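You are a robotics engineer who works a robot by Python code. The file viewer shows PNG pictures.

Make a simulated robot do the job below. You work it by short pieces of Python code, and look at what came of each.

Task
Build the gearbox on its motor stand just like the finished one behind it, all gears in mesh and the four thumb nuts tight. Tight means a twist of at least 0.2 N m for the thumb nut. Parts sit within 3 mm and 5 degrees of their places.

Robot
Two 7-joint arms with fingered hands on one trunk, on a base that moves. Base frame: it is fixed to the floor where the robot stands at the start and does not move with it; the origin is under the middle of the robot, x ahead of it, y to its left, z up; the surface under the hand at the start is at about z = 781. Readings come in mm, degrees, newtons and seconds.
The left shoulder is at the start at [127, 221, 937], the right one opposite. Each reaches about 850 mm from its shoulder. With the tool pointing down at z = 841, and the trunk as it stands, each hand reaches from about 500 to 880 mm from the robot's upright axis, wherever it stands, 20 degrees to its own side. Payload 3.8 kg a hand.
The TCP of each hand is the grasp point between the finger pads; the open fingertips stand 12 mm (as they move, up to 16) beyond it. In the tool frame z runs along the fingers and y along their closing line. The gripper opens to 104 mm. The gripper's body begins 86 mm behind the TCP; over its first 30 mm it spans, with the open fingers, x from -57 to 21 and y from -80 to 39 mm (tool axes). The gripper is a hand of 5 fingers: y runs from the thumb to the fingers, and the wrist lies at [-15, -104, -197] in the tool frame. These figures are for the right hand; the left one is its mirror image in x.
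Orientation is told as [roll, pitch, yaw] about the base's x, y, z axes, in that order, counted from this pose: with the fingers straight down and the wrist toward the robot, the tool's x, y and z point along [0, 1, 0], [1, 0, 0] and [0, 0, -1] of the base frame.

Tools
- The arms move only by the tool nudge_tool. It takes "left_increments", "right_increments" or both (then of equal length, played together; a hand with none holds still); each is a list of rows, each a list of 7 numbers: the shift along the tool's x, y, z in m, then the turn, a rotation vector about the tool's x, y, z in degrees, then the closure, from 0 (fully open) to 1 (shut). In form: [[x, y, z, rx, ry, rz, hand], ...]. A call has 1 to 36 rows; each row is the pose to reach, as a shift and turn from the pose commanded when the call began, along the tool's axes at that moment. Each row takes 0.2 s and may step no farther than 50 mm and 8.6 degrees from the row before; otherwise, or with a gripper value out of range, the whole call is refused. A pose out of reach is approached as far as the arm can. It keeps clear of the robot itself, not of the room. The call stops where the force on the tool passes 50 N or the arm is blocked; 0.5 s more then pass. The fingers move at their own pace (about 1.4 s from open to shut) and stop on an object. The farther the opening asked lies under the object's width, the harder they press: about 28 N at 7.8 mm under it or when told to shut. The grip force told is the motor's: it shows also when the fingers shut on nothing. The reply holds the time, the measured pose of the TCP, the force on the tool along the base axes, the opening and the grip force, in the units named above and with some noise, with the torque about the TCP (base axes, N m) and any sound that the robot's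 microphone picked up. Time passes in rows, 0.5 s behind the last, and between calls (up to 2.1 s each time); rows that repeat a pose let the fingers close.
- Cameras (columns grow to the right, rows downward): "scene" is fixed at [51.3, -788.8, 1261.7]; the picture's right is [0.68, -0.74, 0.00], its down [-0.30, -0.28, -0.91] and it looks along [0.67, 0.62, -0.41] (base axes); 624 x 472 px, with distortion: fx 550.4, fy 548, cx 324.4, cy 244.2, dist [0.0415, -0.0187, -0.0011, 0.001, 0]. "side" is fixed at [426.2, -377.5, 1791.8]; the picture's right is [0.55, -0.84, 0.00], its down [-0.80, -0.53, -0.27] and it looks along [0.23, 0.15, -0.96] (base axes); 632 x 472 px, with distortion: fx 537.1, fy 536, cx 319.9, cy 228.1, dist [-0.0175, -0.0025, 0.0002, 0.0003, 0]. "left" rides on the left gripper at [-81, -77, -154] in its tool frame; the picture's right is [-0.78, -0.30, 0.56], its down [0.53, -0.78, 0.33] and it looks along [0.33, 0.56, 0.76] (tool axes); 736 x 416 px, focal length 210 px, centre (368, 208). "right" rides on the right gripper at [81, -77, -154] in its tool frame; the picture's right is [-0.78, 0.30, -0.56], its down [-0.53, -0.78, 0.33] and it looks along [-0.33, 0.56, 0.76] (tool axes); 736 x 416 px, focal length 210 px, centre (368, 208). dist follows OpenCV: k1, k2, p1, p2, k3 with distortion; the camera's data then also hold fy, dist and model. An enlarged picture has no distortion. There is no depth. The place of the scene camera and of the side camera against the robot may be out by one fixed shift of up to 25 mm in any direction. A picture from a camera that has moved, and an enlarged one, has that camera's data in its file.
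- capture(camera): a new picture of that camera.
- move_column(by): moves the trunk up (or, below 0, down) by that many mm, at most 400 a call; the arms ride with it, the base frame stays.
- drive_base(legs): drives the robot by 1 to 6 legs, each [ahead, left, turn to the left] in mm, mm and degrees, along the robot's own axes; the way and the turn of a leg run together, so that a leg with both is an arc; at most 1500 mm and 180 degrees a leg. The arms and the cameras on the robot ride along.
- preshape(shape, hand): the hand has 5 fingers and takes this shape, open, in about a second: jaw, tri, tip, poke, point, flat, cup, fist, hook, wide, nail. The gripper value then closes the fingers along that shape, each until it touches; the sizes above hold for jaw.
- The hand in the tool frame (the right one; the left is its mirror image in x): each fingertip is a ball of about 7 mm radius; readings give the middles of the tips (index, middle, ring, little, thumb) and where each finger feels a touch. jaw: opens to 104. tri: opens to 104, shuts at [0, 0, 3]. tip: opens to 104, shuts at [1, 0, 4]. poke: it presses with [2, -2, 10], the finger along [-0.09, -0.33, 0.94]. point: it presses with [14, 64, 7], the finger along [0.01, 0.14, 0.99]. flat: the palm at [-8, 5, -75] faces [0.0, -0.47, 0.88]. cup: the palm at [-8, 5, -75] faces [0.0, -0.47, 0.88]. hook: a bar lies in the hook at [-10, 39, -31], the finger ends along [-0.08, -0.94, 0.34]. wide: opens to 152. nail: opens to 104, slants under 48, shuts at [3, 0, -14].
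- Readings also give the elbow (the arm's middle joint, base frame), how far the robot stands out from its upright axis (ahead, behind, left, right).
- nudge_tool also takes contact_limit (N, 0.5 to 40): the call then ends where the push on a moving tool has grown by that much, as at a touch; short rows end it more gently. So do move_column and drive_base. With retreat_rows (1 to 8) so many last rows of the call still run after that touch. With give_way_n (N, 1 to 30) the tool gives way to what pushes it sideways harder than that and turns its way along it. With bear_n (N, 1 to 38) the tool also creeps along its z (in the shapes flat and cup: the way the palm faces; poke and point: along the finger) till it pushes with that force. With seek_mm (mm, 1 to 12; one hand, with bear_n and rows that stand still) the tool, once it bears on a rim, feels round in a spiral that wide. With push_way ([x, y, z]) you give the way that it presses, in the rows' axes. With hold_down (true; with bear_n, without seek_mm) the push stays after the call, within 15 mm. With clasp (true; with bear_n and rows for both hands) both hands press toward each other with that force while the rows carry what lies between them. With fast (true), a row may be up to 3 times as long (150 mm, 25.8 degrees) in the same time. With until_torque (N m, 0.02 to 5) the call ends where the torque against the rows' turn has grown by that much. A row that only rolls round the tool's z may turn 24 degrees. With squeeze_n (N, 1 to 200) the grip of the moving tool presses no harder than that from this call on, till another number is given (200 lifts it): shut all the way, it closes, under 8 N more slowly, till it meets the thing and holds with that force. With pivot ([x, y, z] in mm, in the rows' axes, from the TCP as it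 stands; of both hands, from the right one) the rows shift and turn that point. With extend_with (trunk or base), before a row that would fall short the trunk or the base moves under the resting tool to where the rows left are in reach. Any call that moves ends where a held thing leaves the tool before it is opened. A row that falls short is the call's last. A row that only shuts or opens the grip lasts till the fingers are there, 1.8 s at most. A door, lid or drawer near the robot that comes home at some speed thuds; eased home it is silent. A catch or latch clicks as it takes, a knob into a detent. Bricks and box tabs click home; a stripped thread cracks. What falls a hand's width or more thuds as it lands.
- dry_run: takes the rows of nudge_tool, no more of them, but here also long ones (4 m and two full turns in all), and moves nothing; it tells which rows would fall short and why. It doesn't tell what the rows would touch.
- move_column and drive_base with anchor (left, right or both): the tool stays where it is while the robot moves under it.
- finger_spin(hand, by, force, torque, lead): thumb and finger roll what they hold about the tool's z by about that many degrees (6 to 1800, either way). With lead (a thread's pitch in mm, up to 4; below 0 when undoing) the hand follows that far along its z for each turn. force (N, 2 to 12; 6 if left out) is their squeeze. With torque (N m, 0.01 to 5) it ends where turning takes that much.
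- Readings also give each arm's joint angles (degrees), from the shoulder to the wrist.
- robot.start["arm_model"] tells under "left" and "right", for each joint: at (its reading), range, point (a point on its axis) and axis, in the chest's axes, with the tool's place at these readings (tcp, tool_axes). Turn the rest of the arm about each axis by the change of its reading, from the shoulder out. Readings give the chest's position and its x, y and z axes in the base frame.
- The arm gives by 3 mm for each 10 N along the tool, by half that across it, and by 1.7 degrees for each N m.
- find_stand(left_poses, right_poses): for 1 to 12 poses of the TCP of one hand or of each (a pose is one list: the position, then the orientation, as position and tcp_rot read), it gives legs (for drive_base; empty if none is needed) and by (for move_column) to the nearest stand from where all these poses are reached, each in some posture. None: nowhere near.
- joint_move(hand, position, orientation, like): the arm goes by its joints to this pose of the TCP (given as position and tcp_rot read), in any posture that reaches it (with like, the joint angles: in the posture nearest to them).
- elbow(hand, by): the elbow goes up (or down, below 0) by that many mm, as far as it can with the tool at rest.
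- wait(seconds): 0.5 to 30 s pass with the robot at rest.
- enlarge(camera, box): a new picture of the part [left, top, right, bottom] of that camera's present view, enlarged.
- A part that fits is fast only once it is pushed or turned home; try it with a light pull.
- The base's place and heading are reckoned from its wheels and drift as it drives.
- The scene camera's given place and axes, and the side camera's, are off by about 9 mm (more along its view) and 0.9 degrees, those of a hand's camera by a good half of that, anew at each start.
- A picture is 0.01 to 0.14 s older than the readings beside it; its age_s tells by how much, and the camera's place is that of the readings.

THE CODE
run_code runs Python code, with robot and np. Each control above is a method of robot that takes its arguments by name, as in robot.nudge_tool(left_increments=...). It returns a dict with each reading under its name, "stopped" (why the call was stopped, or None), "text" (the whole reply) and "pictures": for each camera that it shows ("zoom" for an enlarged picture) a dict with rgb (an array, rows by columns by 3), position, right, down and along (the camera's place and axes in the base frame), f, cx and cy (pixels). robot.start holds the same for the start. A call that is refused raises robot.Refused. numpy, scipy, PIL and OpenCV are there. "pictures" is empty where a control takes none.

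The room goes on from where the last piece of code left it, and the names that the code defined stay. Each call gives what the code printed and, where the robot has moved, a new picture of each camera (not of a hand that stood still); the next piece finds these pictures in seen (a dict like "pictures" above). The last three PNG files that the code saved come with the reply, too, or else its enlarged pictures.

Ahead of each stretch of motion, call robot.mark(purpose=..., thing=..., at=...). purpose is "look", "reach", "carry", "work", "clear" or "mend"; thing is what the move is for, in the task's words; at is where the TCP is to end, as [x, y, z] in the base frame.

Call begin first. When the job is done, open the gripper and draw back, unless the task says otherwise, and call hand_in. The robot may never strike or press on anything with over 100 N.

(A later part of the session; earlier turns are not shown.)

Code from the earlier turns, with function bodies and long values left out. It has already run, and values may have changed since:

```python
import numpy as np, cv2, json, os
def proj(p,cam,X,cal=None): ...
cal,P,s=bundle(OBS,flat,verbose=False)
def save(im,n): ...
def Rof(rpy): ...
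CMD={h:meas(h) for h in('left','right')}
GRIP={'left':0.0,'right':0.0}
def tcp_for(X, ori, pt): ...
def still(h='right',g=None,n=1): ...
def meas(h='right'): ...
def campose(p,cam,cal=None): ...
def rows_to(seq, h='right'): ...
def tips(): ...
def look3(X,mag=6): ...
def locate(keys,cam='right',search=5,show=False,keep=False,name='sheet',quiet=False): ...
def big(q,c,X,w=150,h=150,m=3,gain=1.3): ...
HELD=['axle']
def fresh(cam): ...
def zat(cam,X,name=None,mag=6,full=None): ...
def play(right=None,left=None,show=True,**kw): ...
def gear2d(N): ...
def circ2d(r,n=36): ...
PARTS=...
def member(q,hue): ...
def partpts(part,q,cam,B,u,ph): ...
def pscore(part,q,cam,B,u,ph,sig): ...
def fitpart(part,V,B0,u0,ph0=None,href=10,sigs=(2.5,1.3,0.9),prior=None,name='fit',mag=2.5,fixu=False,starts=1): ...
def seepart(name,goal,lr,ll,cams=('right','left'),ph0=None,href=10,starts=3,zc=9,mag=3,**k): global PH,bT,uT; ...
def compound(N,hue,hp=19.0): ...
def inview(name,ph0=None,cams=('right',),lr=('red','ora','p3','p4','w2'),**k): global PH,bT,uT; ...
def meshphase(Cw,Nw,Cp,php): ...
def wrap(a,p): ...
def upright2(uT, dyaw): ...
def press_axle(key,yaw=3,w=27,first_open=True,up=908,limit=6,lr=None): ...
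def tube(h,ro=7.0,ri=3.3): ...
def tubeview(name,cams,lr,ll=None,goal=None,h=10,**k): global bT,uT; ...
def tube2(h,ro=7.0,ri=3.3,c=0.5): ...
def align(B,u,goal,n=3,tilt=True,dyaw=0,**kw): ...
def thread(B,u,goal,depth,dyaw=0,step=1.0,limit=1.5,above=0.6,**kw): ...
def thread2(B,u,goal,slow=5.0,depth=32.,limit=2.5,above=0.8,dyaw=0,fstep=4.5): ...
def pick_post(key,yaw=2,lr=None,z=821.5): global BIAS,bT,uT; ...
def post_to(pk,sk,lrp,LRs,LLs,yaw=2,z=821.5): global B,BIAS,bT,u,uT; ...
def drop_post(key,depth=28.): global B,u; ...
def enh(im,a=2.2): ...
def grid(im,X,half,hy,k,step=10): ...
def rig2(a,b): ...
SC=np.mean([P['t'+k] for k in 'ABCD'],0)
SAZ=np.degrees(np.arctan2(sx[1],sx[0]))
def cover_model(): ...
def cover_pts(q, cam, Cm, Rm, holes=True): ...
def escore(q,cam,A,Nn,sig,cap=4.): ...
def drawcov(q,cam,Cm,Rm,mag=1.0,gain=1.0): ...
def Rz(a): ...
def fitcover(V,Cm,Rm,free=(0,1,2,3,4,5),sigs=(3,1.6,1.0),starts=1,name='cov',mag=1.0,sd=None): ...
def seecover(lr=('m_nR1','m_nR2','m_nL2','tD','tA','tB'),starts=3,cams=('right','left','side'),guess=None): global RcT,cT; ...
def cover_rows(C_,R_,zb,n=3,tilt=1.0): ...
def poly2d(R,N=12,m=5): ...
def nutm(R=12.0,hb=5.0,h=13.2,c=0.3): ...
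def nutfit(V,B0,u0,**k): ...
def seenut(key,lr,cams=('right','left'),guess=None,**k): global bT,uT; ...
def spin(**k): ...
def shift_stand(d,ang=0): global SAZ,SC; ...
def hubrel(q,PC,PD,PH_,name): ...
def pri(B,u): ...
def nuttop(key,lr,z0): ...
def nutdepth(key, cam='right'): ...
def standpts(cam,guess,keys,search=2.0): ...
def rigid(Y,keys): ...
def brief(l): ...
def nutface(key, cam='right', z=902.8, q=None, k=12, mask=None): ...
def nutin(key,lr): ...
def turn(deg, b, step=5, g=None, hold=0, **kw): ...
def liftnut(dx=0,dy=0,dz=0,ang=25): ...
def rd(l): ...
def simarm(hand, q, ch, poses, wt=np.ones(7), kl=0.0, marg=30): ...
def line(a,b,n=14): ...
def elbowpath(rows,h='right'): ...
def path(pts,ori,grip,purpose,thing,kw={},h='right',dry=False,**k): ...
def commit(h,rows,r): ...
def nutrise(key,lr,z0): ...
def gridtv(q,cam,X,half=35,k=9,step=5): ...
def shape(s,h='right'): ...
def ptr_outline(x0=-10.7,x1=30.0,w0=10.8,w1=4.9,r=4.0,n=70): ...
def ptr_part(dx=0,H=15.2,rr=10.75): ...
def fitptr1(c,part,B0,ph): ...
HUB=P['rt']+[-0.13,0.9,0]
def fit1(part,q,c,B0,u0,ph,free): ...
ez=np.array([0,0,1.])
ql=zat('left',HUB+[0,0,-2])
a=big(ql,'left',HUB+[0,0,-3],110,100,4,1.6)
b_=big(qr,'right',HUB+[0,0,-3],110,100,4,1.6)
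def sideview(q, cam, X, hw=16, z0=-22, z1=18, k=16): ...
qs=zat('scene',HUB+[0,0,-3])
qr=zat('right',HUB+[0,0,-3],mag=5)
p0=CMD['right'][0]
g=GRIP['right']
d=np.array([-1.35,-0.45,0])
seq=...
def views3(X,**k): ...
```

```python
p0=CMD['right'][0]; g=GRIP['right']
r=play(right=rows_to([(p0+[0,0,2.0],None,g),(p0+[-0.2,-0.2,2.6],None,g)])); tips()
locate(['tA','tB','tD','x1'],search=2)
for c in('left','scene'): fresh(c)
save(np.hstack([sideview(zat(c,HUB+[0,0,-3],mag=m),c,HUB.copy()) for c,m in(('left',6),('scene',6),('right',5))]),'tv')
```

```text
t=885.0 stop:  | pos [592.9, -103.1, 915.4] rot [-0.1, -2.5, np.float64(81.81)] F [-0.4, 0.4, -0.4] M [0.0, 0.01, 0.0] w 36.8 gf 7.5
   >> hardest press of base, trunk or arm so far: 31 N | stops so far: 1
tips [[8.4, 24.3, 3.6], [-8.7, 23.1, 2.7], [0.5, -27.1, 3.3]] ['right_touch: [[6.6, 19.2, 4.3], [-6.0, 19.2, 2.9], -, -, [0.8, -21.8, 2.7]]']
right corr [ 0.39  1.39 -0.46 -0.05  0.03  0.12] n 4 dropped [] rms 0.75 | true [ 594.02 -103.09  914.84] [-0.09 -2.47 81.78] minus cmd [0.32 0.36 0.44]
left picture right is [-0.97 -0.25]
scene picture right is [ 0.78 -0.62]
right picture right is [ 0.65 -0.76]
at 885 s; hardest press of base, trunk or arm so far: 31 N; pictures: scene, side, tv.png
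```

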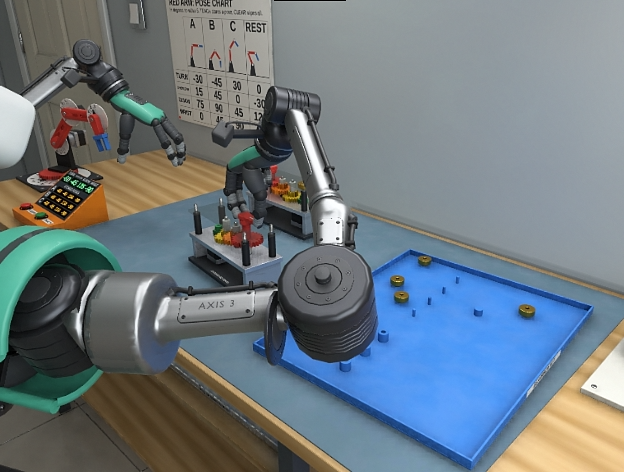

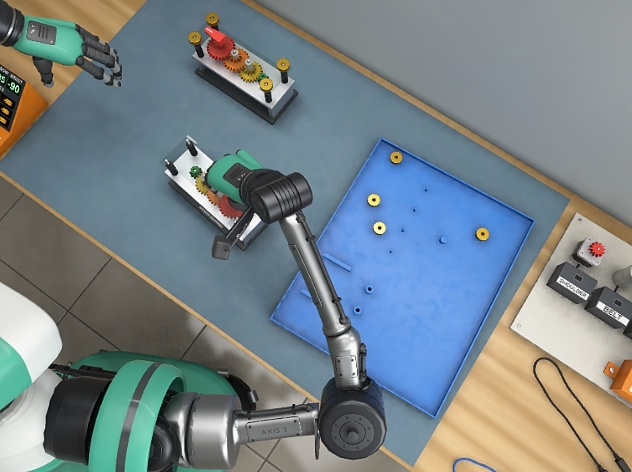

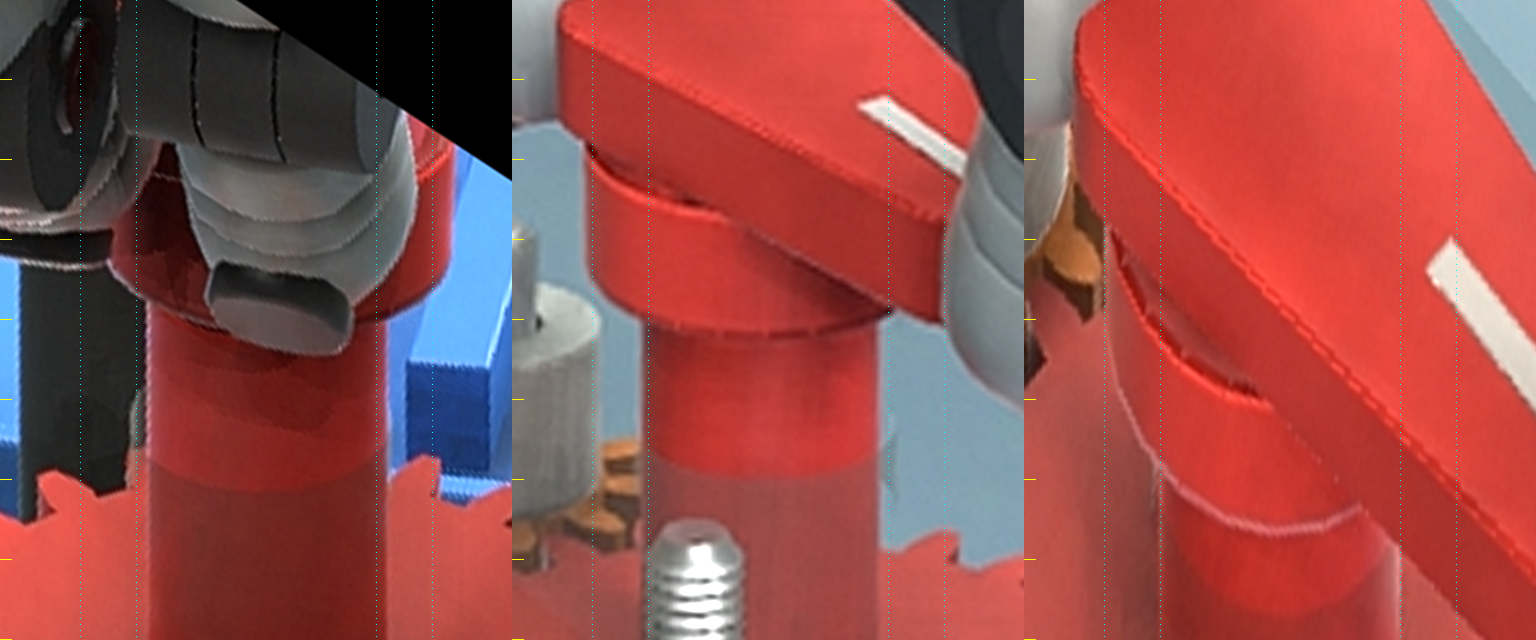

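```python
p0=CMD['right'][0]; g=GRIP['right']; d=np.array([0.45,0.65,0])
seq=[(p0+d,None,g),(p0+d-[0,0,0.6],None,g)]
for i,z in enumerate(np.arange(1.0,3.9,0.35)):
    a=np.radians(90*i); rr=min(0.45,0.15*i); seq.append((p0+d+[rr*np.cos(a),rr*np.sin(a),-z],None,g))
seq+=[(p0+d-[0,0,z],None,g) for z in(4.5,5.5,6.5)]
r=play(right=rows_to(seq),contact_limit=3.5); tips(); print(p0-CMD['right'][0])
views3(HUB)
```

```text
t=888.3 stop: stopped in row 14 (right hand): the force on the tool changed by as mu | pos [594.9, -101.6, 911.3] rot [-0.1, -2.5, np.float64(81.81)] F [-0.6, 0.1, 1.9] M [-0.01, -0.02, 0.02] w 36.9 gf 8.1
   syncR [-0.02 -2.41 81.84] [1. 1. 1.]
   sync [ 594.18 -102.55  910.9 ] moved [-0.42  0.24 -1.1 ]
   >> hardest press of base, trunk or arm so far: 31 N | stops so far: 1
tips [[8.4, 24.3, 3.6], [-8.8, 22.9, 3.4], [1.4, -27.5, 3.0]] ['right_touch: [[7.1, 18.8, 3.8], [-5.7, 19.3, 3.4], -, -, [1.1, -22.3, 3.0]]']
[-0.48 -0.89  3.5 ]
left picture right is [-0.97 -0.25]
scene picture right is [ 0.78 -0.62]
right picture right is [ 0.66 -0.75]
at 888 s; hardest press of base, trunk or arm so far: 31 N; pictures: scene, side, tv.png
```

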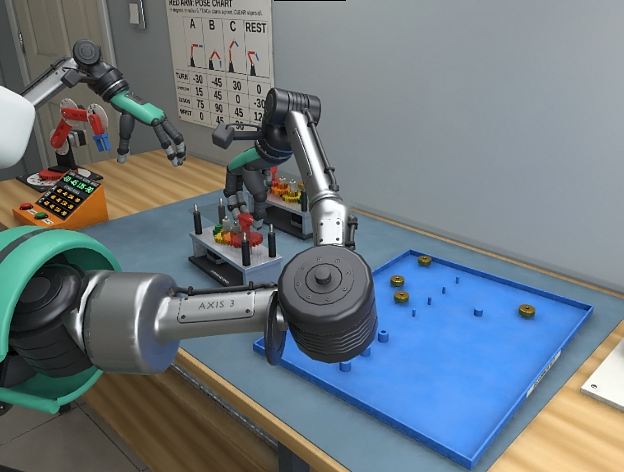

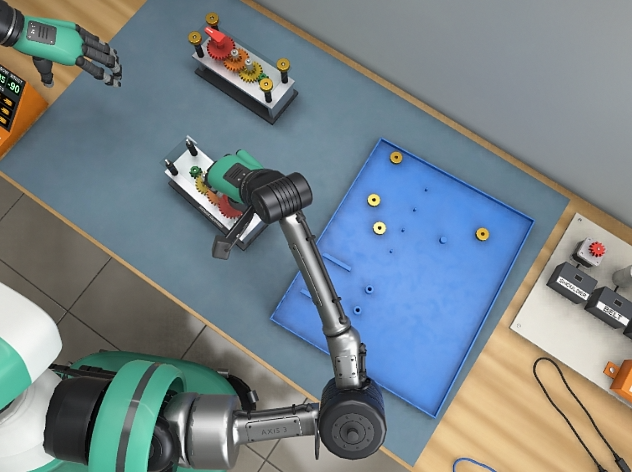

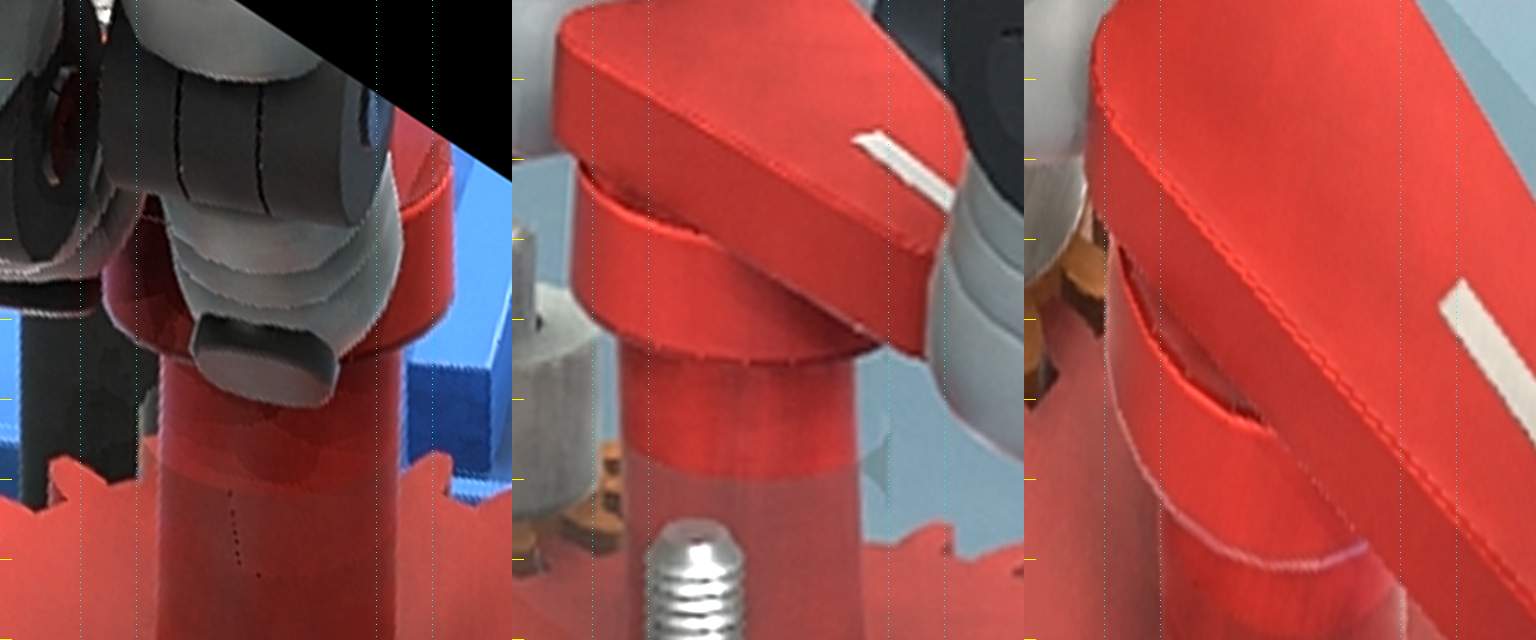

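```python
locate(['tA','tB','tD','x1'],search=2); pt,Rt=meas()
B=HUB+[-1.0,0.9,-0.6]; u=np.array([0.0,-0.04,1.]); u/=np.linalg.norm(u)
r=align(B,u,B+[-0.1,1.3,-0.3],n=5,contact_limit=4); tips()
views3(HUB)
```

```text
right corr [ 0.28  1.55 -0.38 -0.03  0.04  0.1 ] n 4 dropped [] rms 0.71 | true [ 594.79 -102.2   912.07] [-0.05 -2.54 81.8 ] minus cmd [0.61 0.35 1.17]
t=889.6 stop:  | pos [595.3, -99.7, 912.4] rot [-0.4, -0.4, np.float64(81.61)] F [0.1, -0.5, 3.8] M [0.06, -0.03, -0.01] w 37.0 gf 7.8
   >> hardest press of base, trunk or arm so far: 31 N | stops so far: 1
tips [[8.4, 24.3, 3.6], [-8.8, 22.9, 3.4], [-1.4, -26.9, 2.8]] ['right_touch: [[7.6, 18.9, 4.5], [-7.1, 18.6, 2.9], -, -, [0.2, -21.8, 2.9]]']
left picture right is [-0.97 -0.25]
scene picture right is [ 0.78 -0.62]
right picture right is [ 0.61 -0.79]
at 890 s; hardest press of base, trunk or arm so far: 31 N; pictures: scene, side, tv.png
```

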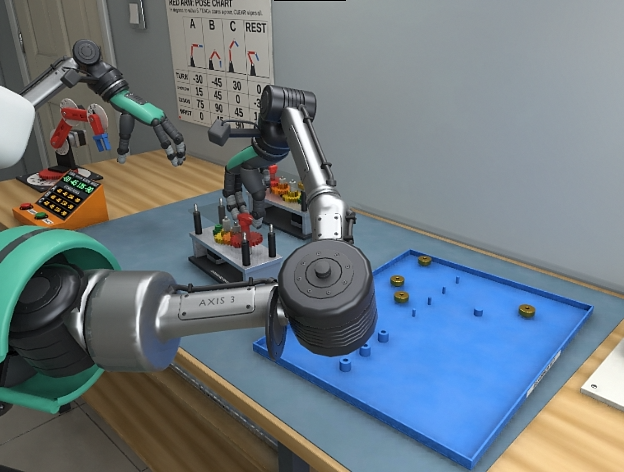

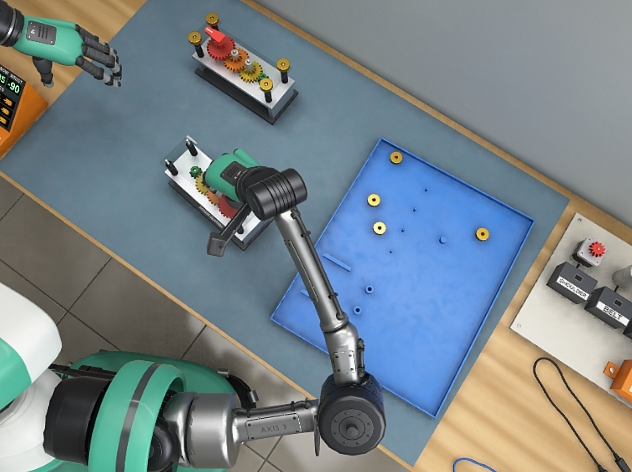

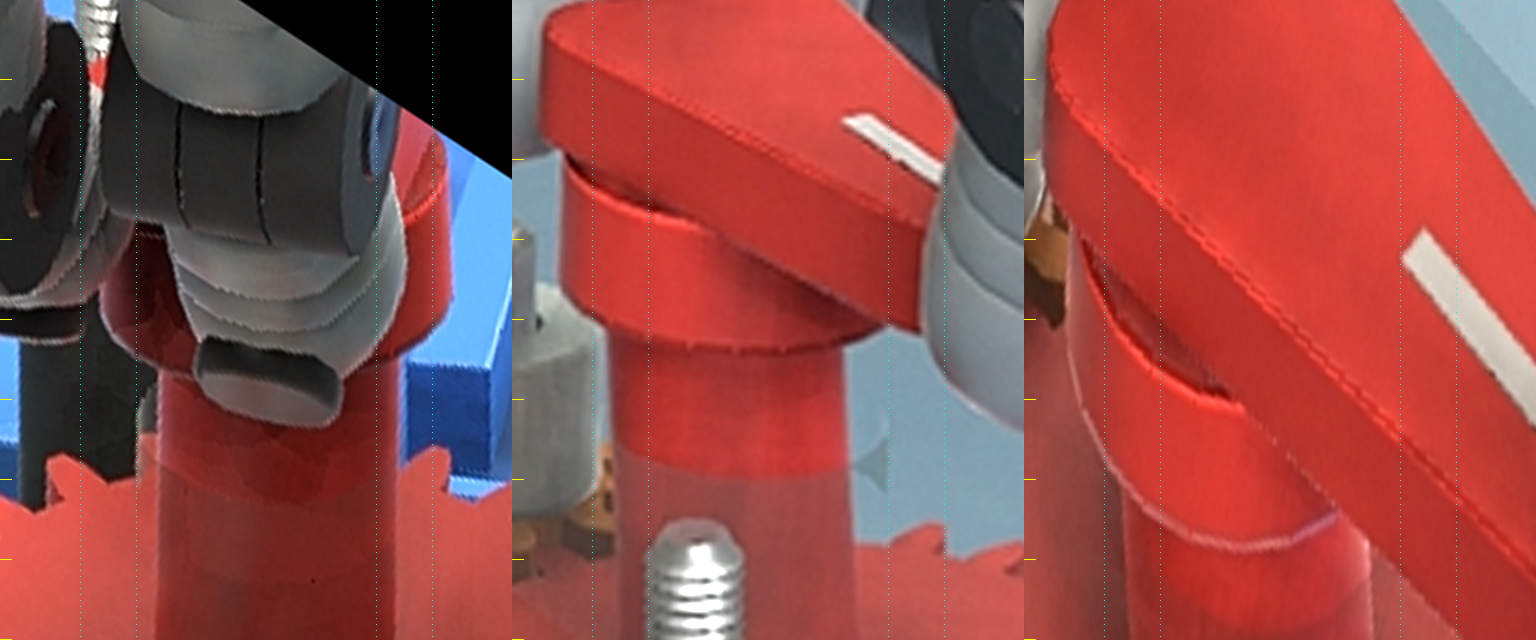

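```python
p0=CMD['right'][0]; g=GRIP['right']
seq=[(p0+np.array([-0.45,1.2,0.2])*t,None,g) for t in(0.25,0.5,0.75,1.0,1.0)]
r=play(right=rows_to(seq)); tips()
views3(HUB)
```

```text
t=890.6 stop:  | pos [592.5, -100.1, 912.0] rot [-0.1, -0.3, np.float64(81.71)] F [0.4, -0.2, 0.3] M [0.01, 0.02, -0.04] w 36.9 gf 7.1
   >> hardest press of base, trunk or arm so far: 31 N | stops so far: 1
tips [[8.4, 24.3, 3.6], [-9.5, 24.4, 3.2], [-1.4, -26.9, 2.8]] ['right_touch: [[7.0, 19.0, 4.5], [-6.6, 18.5, 3.1], -, -, [-0.4, -21.6, 3.0]]']
left picture right is [-0.97 -0.25]
scene picture right is [ 0.78 -0.62]
right picture right is [ 0.61 -0.79]
at 891 s; hardest press of base, trunk or arm so far: 31 N; pictures: scene, side, tv.png
```

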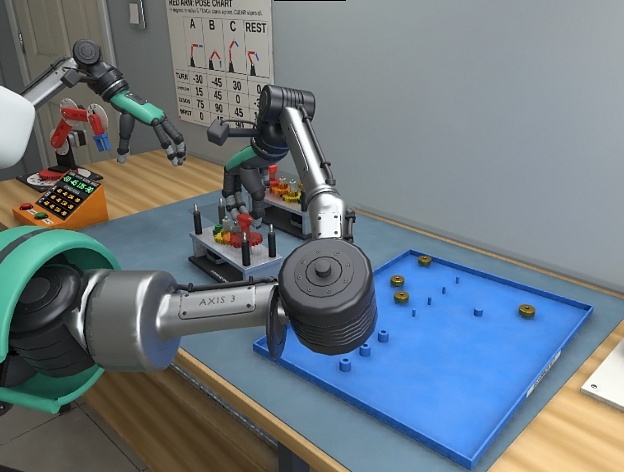

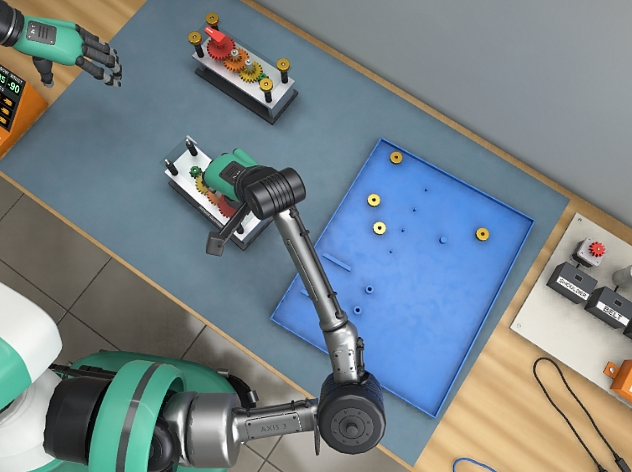

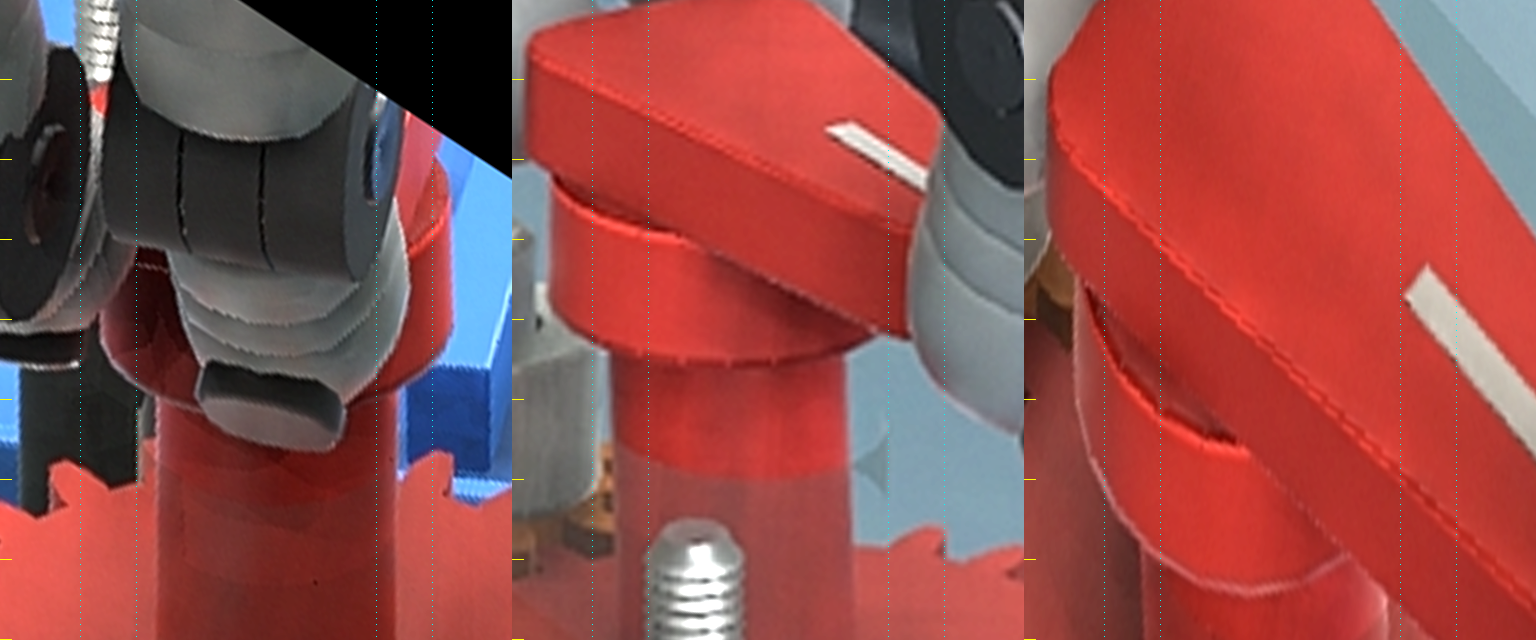

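```python
p0=CMD['right'][0]; g=GRIP['right']; d=np.array([1.1,-2.6,0])
seq=[(p0+d*t-[0,0,z],None,g) for t,z in((0.1,0.9),(0.35,1.7),(0.65,2.4),(0.9,3.2),(1,4.2),(1,5.2),(1,6.2),(1,7.2),(1,8.0),(1,8.8),(1,9.5),(1,10.2))]
r=play(right=rows_to(seq),contact_limit=6); tips(); print(p0-CMD['right'][0])
views3(HUB)
```

```text
t=893.8 stop: stopped in row 12 (right hand): the force on the tool changed by as mu | pos [594.2, -102.5, 905.3] rot [-0.1, -0.3, np.float64(81.71)] F [-0.2, -0.4, 2.5] M [-0.04, -0.04, -0.01] w 35.2 gf 8.1
   syncR [-0.41 -0.16 81.89] [1. 1. 1.]
   sync [ 594.69 -102.11  903.97] moved [-0.04 -0.01 -1.92]
   >> heard: snap | hardest press of base, trunk or arm so far: 31 N | stops so far: 1
tips [[8.4, 24.3, 3.6], [-7.5, 22.7, 3.2], [-0.2, -27.3, 3.6]] ['right_touch: [[7.8, 18.8, 4.8], [-5.9, 18.3, 3.1], -, -, [0.1, -22.1, 3.5]]']
[-1.06  2.61  7.19]
left picture right is [-0.97 -0.25]
scene picture right is [ 0.78 -0.62]
right picture right is [ 0.63 -0.78]
at 894 s; hardest press of base, trunk or arm so far: 31 N; pictures: scene, right, side, tv.png
```

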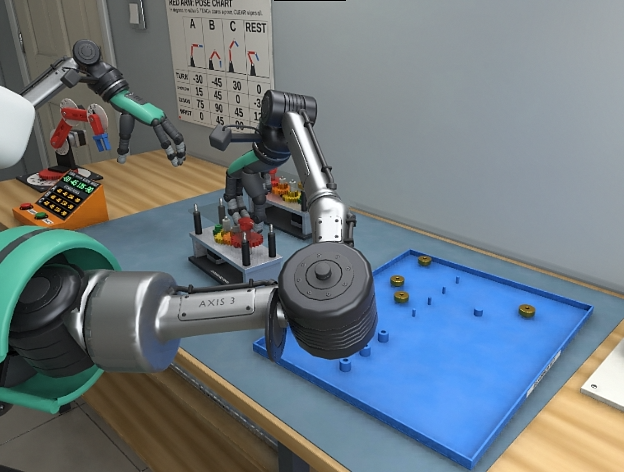

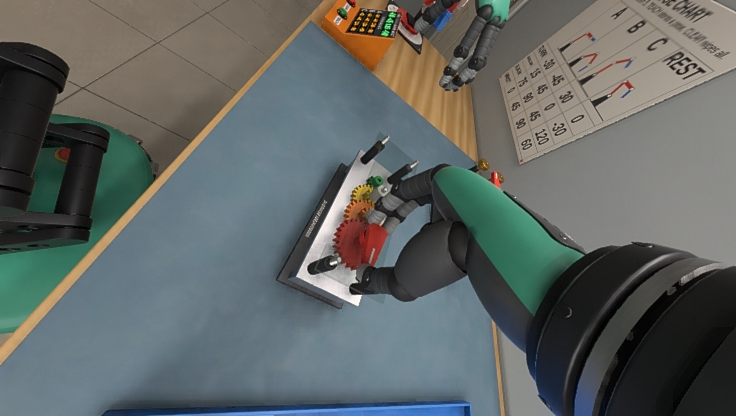

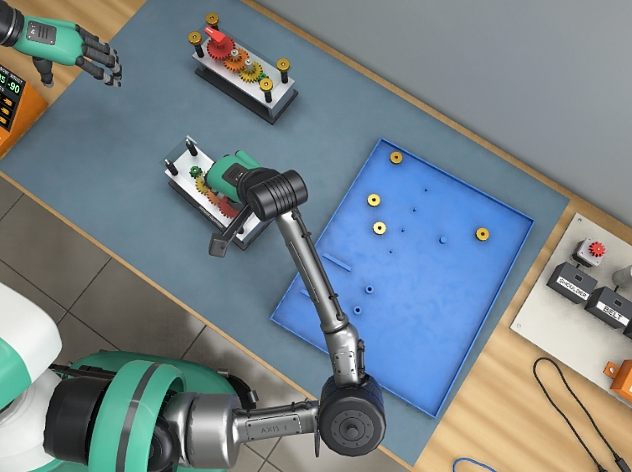

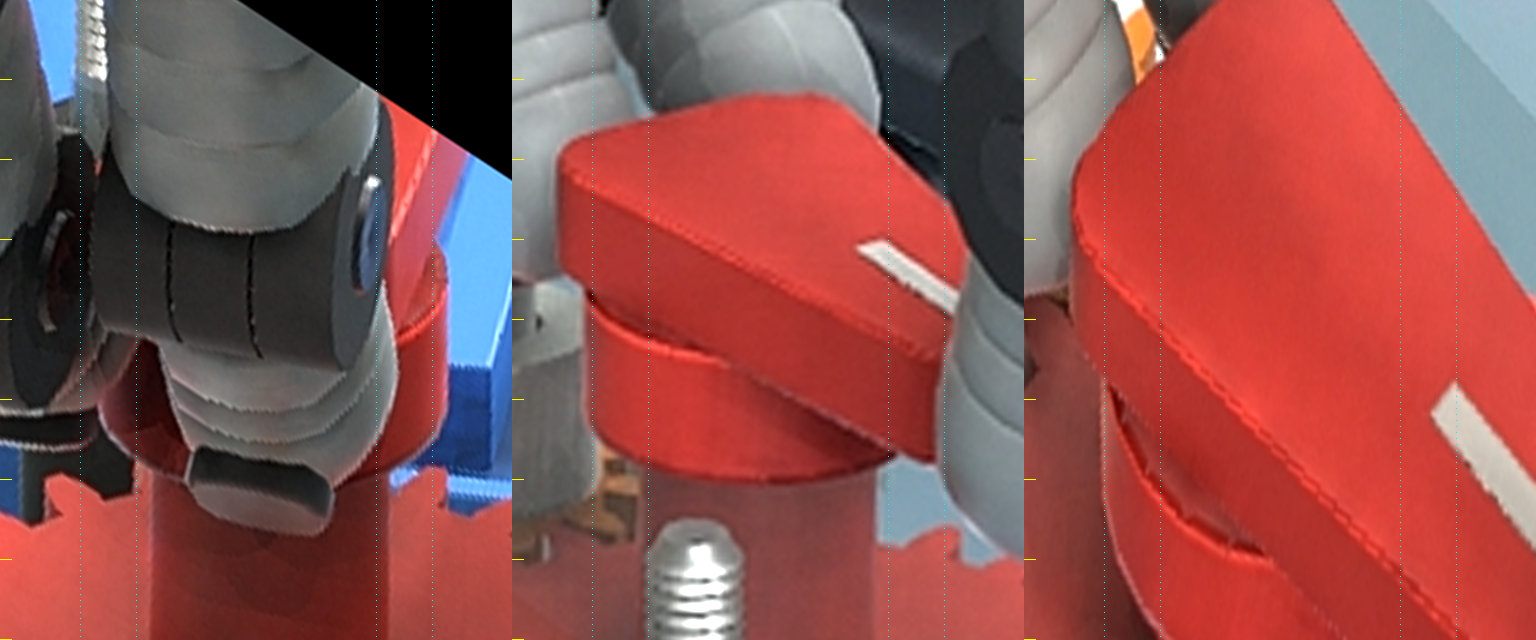

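```python
robot.mark(purpose='clear',thing='pointer',at=(CMD['right'][0]+[0,0,25]).tolist())
r=play(right=still(g=0.53)); tips()
locate(['tA','tB','tD','x1'],search=2)
qr=zat('right',HUB+[0,-6,0],mag=4.5); fresh('scene'); qs=zat('scene',HUB)
Bp,up,php=fitpart(PARTS['ptr'],[(qr,'right')],HUB-[0,0,8],ez,[SAZ%360],mag=2.5,fixu=True,prior=lambda B,u:30*(B[2]-891)**2); print('pointer',Bp,php[0]-360,SAZ)
ax=np.array([np.cos(np.radians(SAZ)),np.sin(np.radians(SAZ)),0]); GC=SC*[1,1,0]+ax*11+[0,0,887.6]
Rc_=Rof([0,0,SAZ+90]); tg=tcp_for(GC,Rc_,[0,-0.8,4.0])-[0.8,0,0.4]; p0=CMD['right'][0]
r=path([[p0[0],p0[1],935],[tg[0],tg[1],935],[tg[0],tg[1],915]],Rc_,0.40,'mend','cover',ospan=(.2,.9),gspan=(.2,.6),blend=14,v=20,acc=7)
locate(['tA','tB','m_nR1','m_nR2','m_nL2'],search=2); print(tg)
```

```text
t=895.4 stop:  | pos [593.5, -102.8, 903.8] rot [-0.1, -0.3, np.float64(81.71)] F [0.0, 0.7, -1.0] M [0.0, -0.02, 0.01] w 48.9 gf 0.0
   >> hardest press of base, trunk or arm so far: 31 N | stops so far: 1
tips [[9.2, 31.1, 4.2], [-8.5, 31.0, 3.0], [0.3, -32.0, 3.1]] ['right_mean force: [0.31, 0.02, 0.83]']
right corr [ 0.99  0.8  -0.16 -0.06 -0.02  0.07] n 4 dropped [] rms 0.66 | true [ 595.03 -102.13  904.08] [-0.29 -0.32 81.71] minus cmd [ 0.34 -0.02  0.12]
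pointer [594.91 -93.46 890.99] -96.33555236583163 -98.3253039685697
elbow: nearest the table [ 415. -448.  965.] gap 183 | end [ 460. -373. 1034.] q [ -28.  121.   83.  120.   81. -103.   89.] margin 11
t=900.0 stop:  | pos [600.5, -56.6, 915.4] rot [0.2, -0.3, np.float64(-8.49)] F [-0.1, 0.1, 0.4] M [0.0, -0.02, -0.01] w 61.1 gf 0.0
   >> hardest press of base, trunk or arm so far: 31 N | stops so far: 1
tips [[9.3, 37.3, 3.9], [-9.0, 38.6, 3.1], [0.1, -39.6, 2.7]] []
elbow [462.3, -373.3, 1036.1]
right corr [-0.09 -0.2  -0.56 -0.03 -0.02  0.12] n 4 dropped [] rms 0.48 | true [601.55 -56.83 915.23] [ 0.23 -0.22 -8.49] minus cmd [ 0.63 -0.02  0.23]
[600.93 -56.8  891.2 ]
at 900 s; hardest press of base, trunk or arm so far: 31 N; pictures: scene, right, side, fit.png
```

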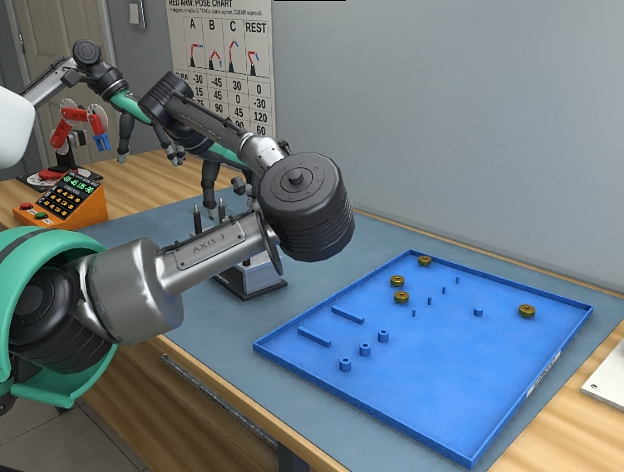

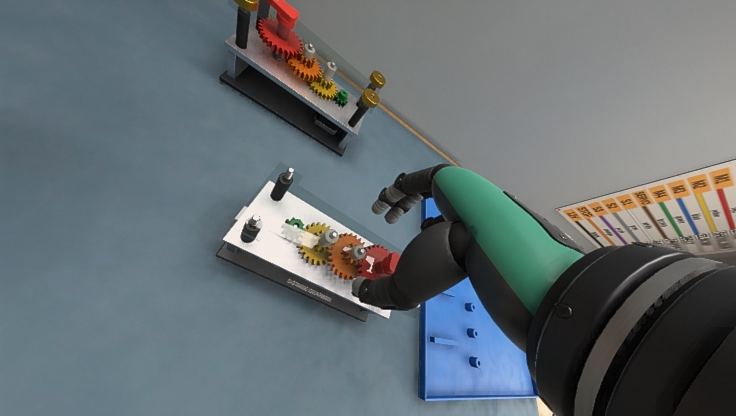

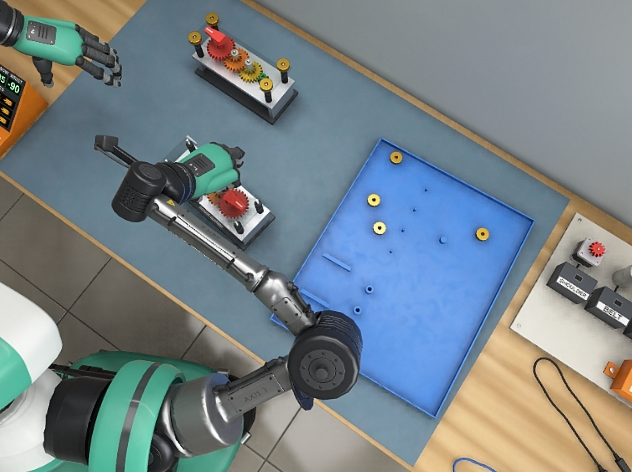

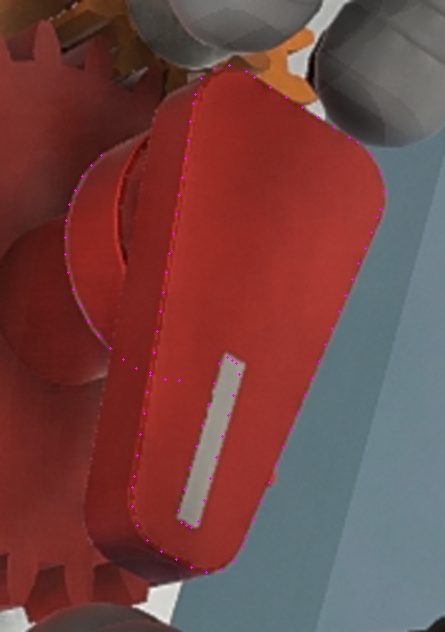

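```python
p0,Rc=CMD['right']; Rc_=Rof([0,0,SAZ+90]); tg=tcp_for(GC,Rc_,[0,-0.8,4.0])-[0.6,0,0.2]
r=path([tg],Rc_,0.43,'mend','cover',v=10,acc=5)
r=play(right=still(g=1.0,n=2),squeeze_n=12); tips(); HELD[0]='cover'
C_,R_,V=seecover(lr=('m_nR1','m_nR2','m_nL2','tA','tB'),guess=(np.array([SC[0],SC[1]+0.8,887.5]),Rz(SAZ)))
```

```text
elbow: nearest the table [ 460. -377. 1031.] gap 249 | end [ 459. -377. 1031.] q [ -28.  120.   79.  123.   79. -100.   91.] margin 13
t=901.4 stop:  | pos [601.5, -56.9, 891.2] rot [0.2, -0.3, np.float64(-8.49)] F [-0.1, 0.2, 0.5] M [0.02, 0.02, -0.02] w 59.2 gf 0.1
   >> hardest press of base, trunk or arm so far: 31 N | stops so far: 1
tips [[8.7, 36.5, 4.4], [-9.4, 37.3, 3.0], [-0.5, -38.5, 2.8]] []
elbow [462.8, -374.8, 1027.8]
t=902.8 stop:  | pos [601.6, -56.8, 891.3] rot [0.2, -0.3, np.float64(-8.49)] F [0.7, -0.1, 0.5] M [0.0, 0.0, -0.03] w 44.8 gf 11.8
   >> hardest press of base, trunk or arm so far: 31 N | stops so far: 1
tips [[8.0, 30.4, 3.5], [-8.9, 30.1, 4.3], [-0.3, -30.6, 2.7]] ['right_mean force: [0.04, -0.02, 0.08]', 'right_touch: [[8.1, 24.9, 4.1], [-8.8, 24.6, 3.6], -, -, [0.5, -25.3, 2.2]]']
right corr [-0.67 -0.85 -0.6  -0.07  0.01  0.12] n 4 dropped [] rms 0.35 | true [601.73 -57.11 891.68] [ 0.14 -0.28 -8.47] minus cmd [ 0.61 -0.31  0.28]
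scores [np.float64(1031.1), np.float64(1030.2), np.float64(1028.3)] moved [ 0.01  0.06  0.06 -0.   -0.05  0.01]
centre minus goal [  0.01   0.86 -16.84] roll pitch yaw [-0.   -0.04  0.01] tool [12.15 -1.02  4.14]
   A [  0.06   0.81 -16.9 ]   B [ -0.08   0.83 -16.9 ]   C [ -0.21   1.19 -16.85]   D [ -0.24   1.13 -16.75]
at 903 s; hardest press of base, trunk or arm so far: 31 N; pictures: scene, right, side, cov.png
```

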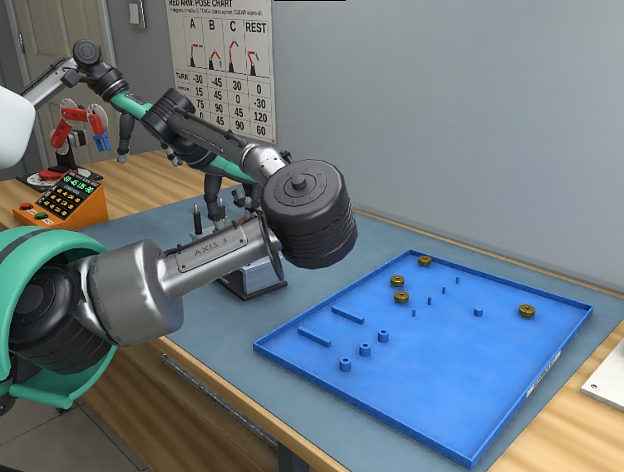

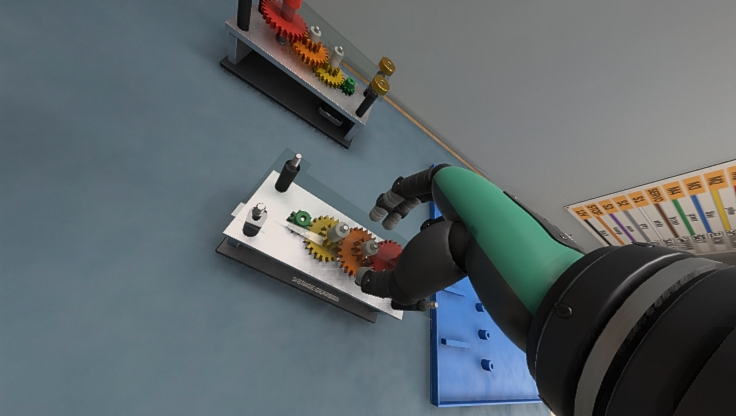

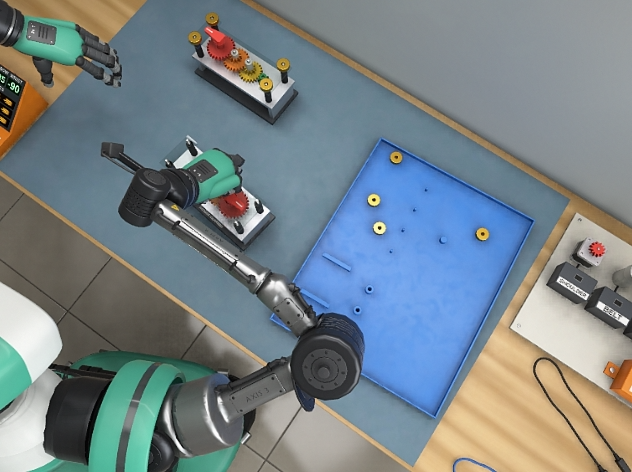

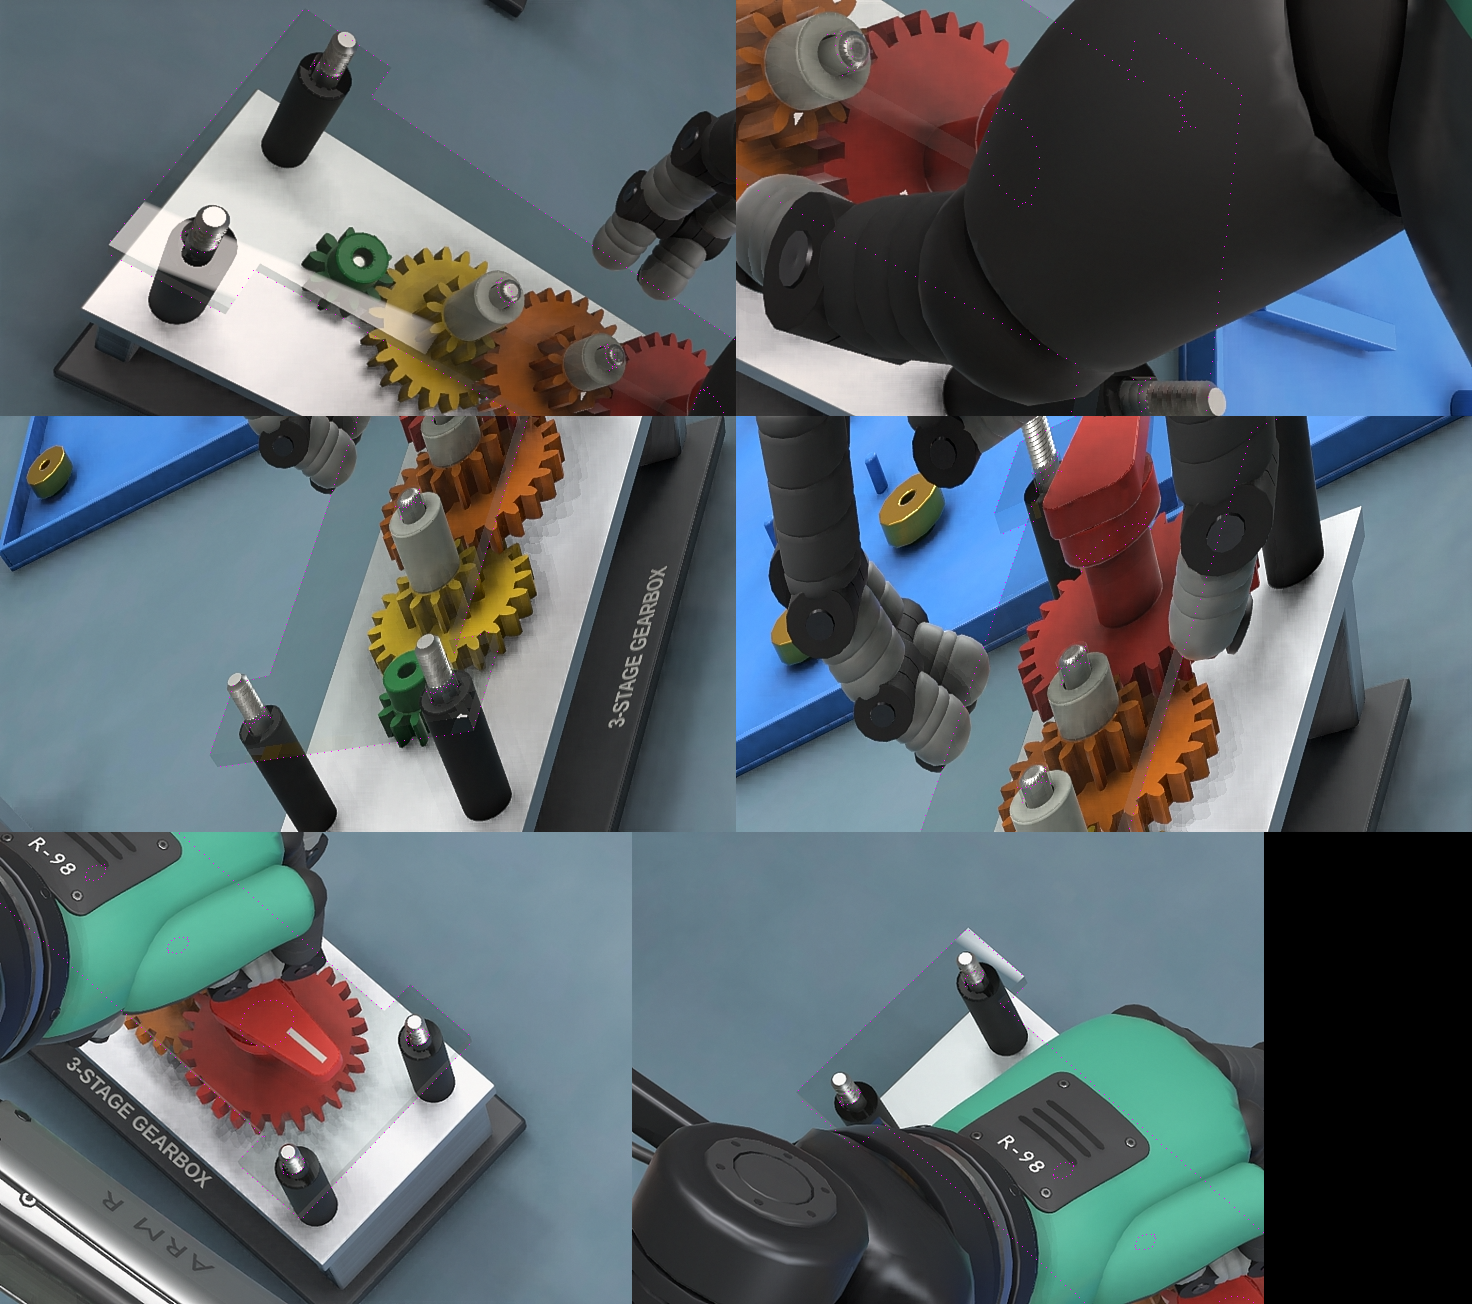

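```python
p0=CMD['right'][0]; g=GRIP['right']; robot.mark(purpose='mend',thing='cover',at=(p0+[0,0,9]).tolist())
seq=[(p0+[0,y,z],None,g) for y,z in((-0.4,0.5),(-0.8,1.5),(-0.9,3),(-0.9,5),(-0.9,7),(-0.9,9))]
r=play(right=rows_to(seq),contact_limit=4); tips()
look3(P['x2']+[-2,-15,-5])
```

```text
t=904.5 stop:  | pos [601.1, -57.6, 899.9] rot [0.1, -0.3, np.float64(-8.49)] F [0.1, -0.3, -1.3] M [0.04, 0.03, 0.02] w 42.8 gf 11.6
   >> hardest press of base, trunk or arm so far: 31 N | stops so far: 1
tips [[8.8, 29.6, 4.2], [-7.1, 29.2, 4.5], [-0.3, -31.5, 3.5]] ['right_touch: [[8.7, 24.1, 4.2], [-8.0, 23.7, 2.8], -, -, [-0.3, -26.0, 2.5]]']
at 905 s; hardest press of base, trunk or arm so far: 31 N; pictures: scene, right, side, look.png
```

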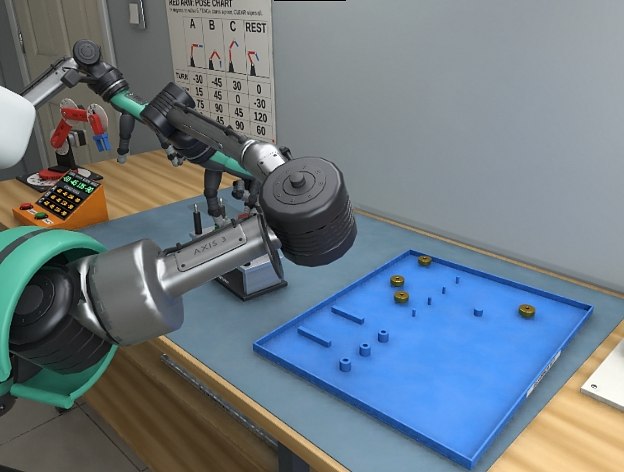

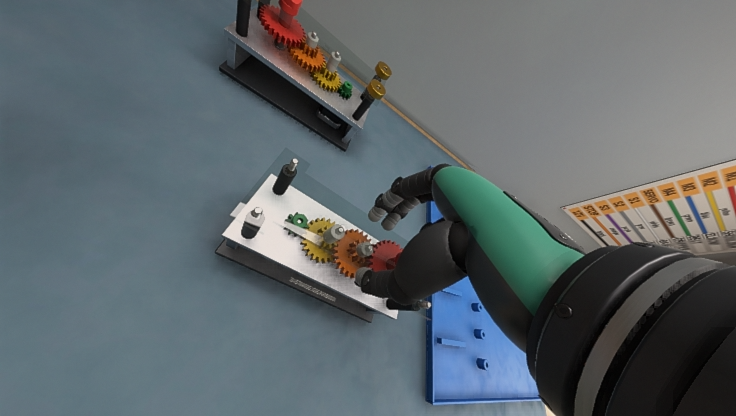

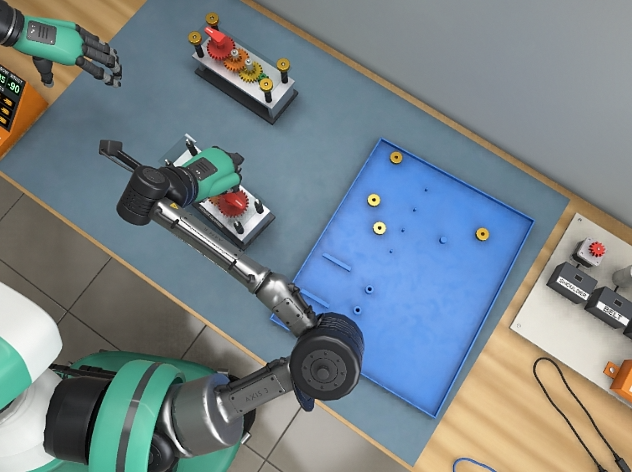

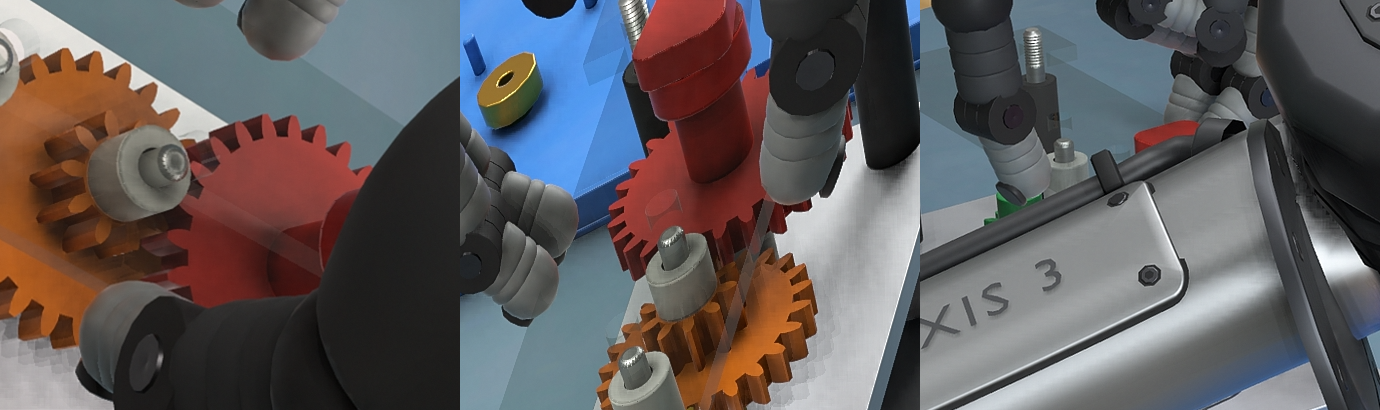

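```python
p0=CMD['right'][0]; g=GRIP['right']; robot.mark(purpose='mend',thing='cover',at=(p0+[0,0,45]).tolist())
seq=[(p0+[0,0,z],None,g) for z in (2,5,8,11,14.5,18,22)]
r=play(right=rows_to(seq),contact_limit=4); tips()
look3(P['rt']+[0,0,-12])
```

```text
t=906.3 stop: stopped in row 6 (right hand): the held thing left the tool; the comma | pos [602.5, -57.8, 913.7] rot [0.2, -0.3, np.float64(-8.49)] F [-0.1, -0.2, -0.2] M [0.02, -0.01, -0.02] w 23.5 gf 12.1
   syncR [ 0.24 -0.27 -8.64] [1. 1. 1.]
   sync [601.96 -57.74 913.6 ] moved [ 0.84 -0.04 -0.56]
   >> hardest press of base, trunk or arm so far: 31 N | stops so far: 1
tips [[8.4, 13.6, 1.8], [-8.8, 13.7, 1.3], [0.9, -8.0, -0.7]] []
at 907 s; hardest press of base, trunk or arm so far: 31 N; pictures: scene, right, side, look.png
```

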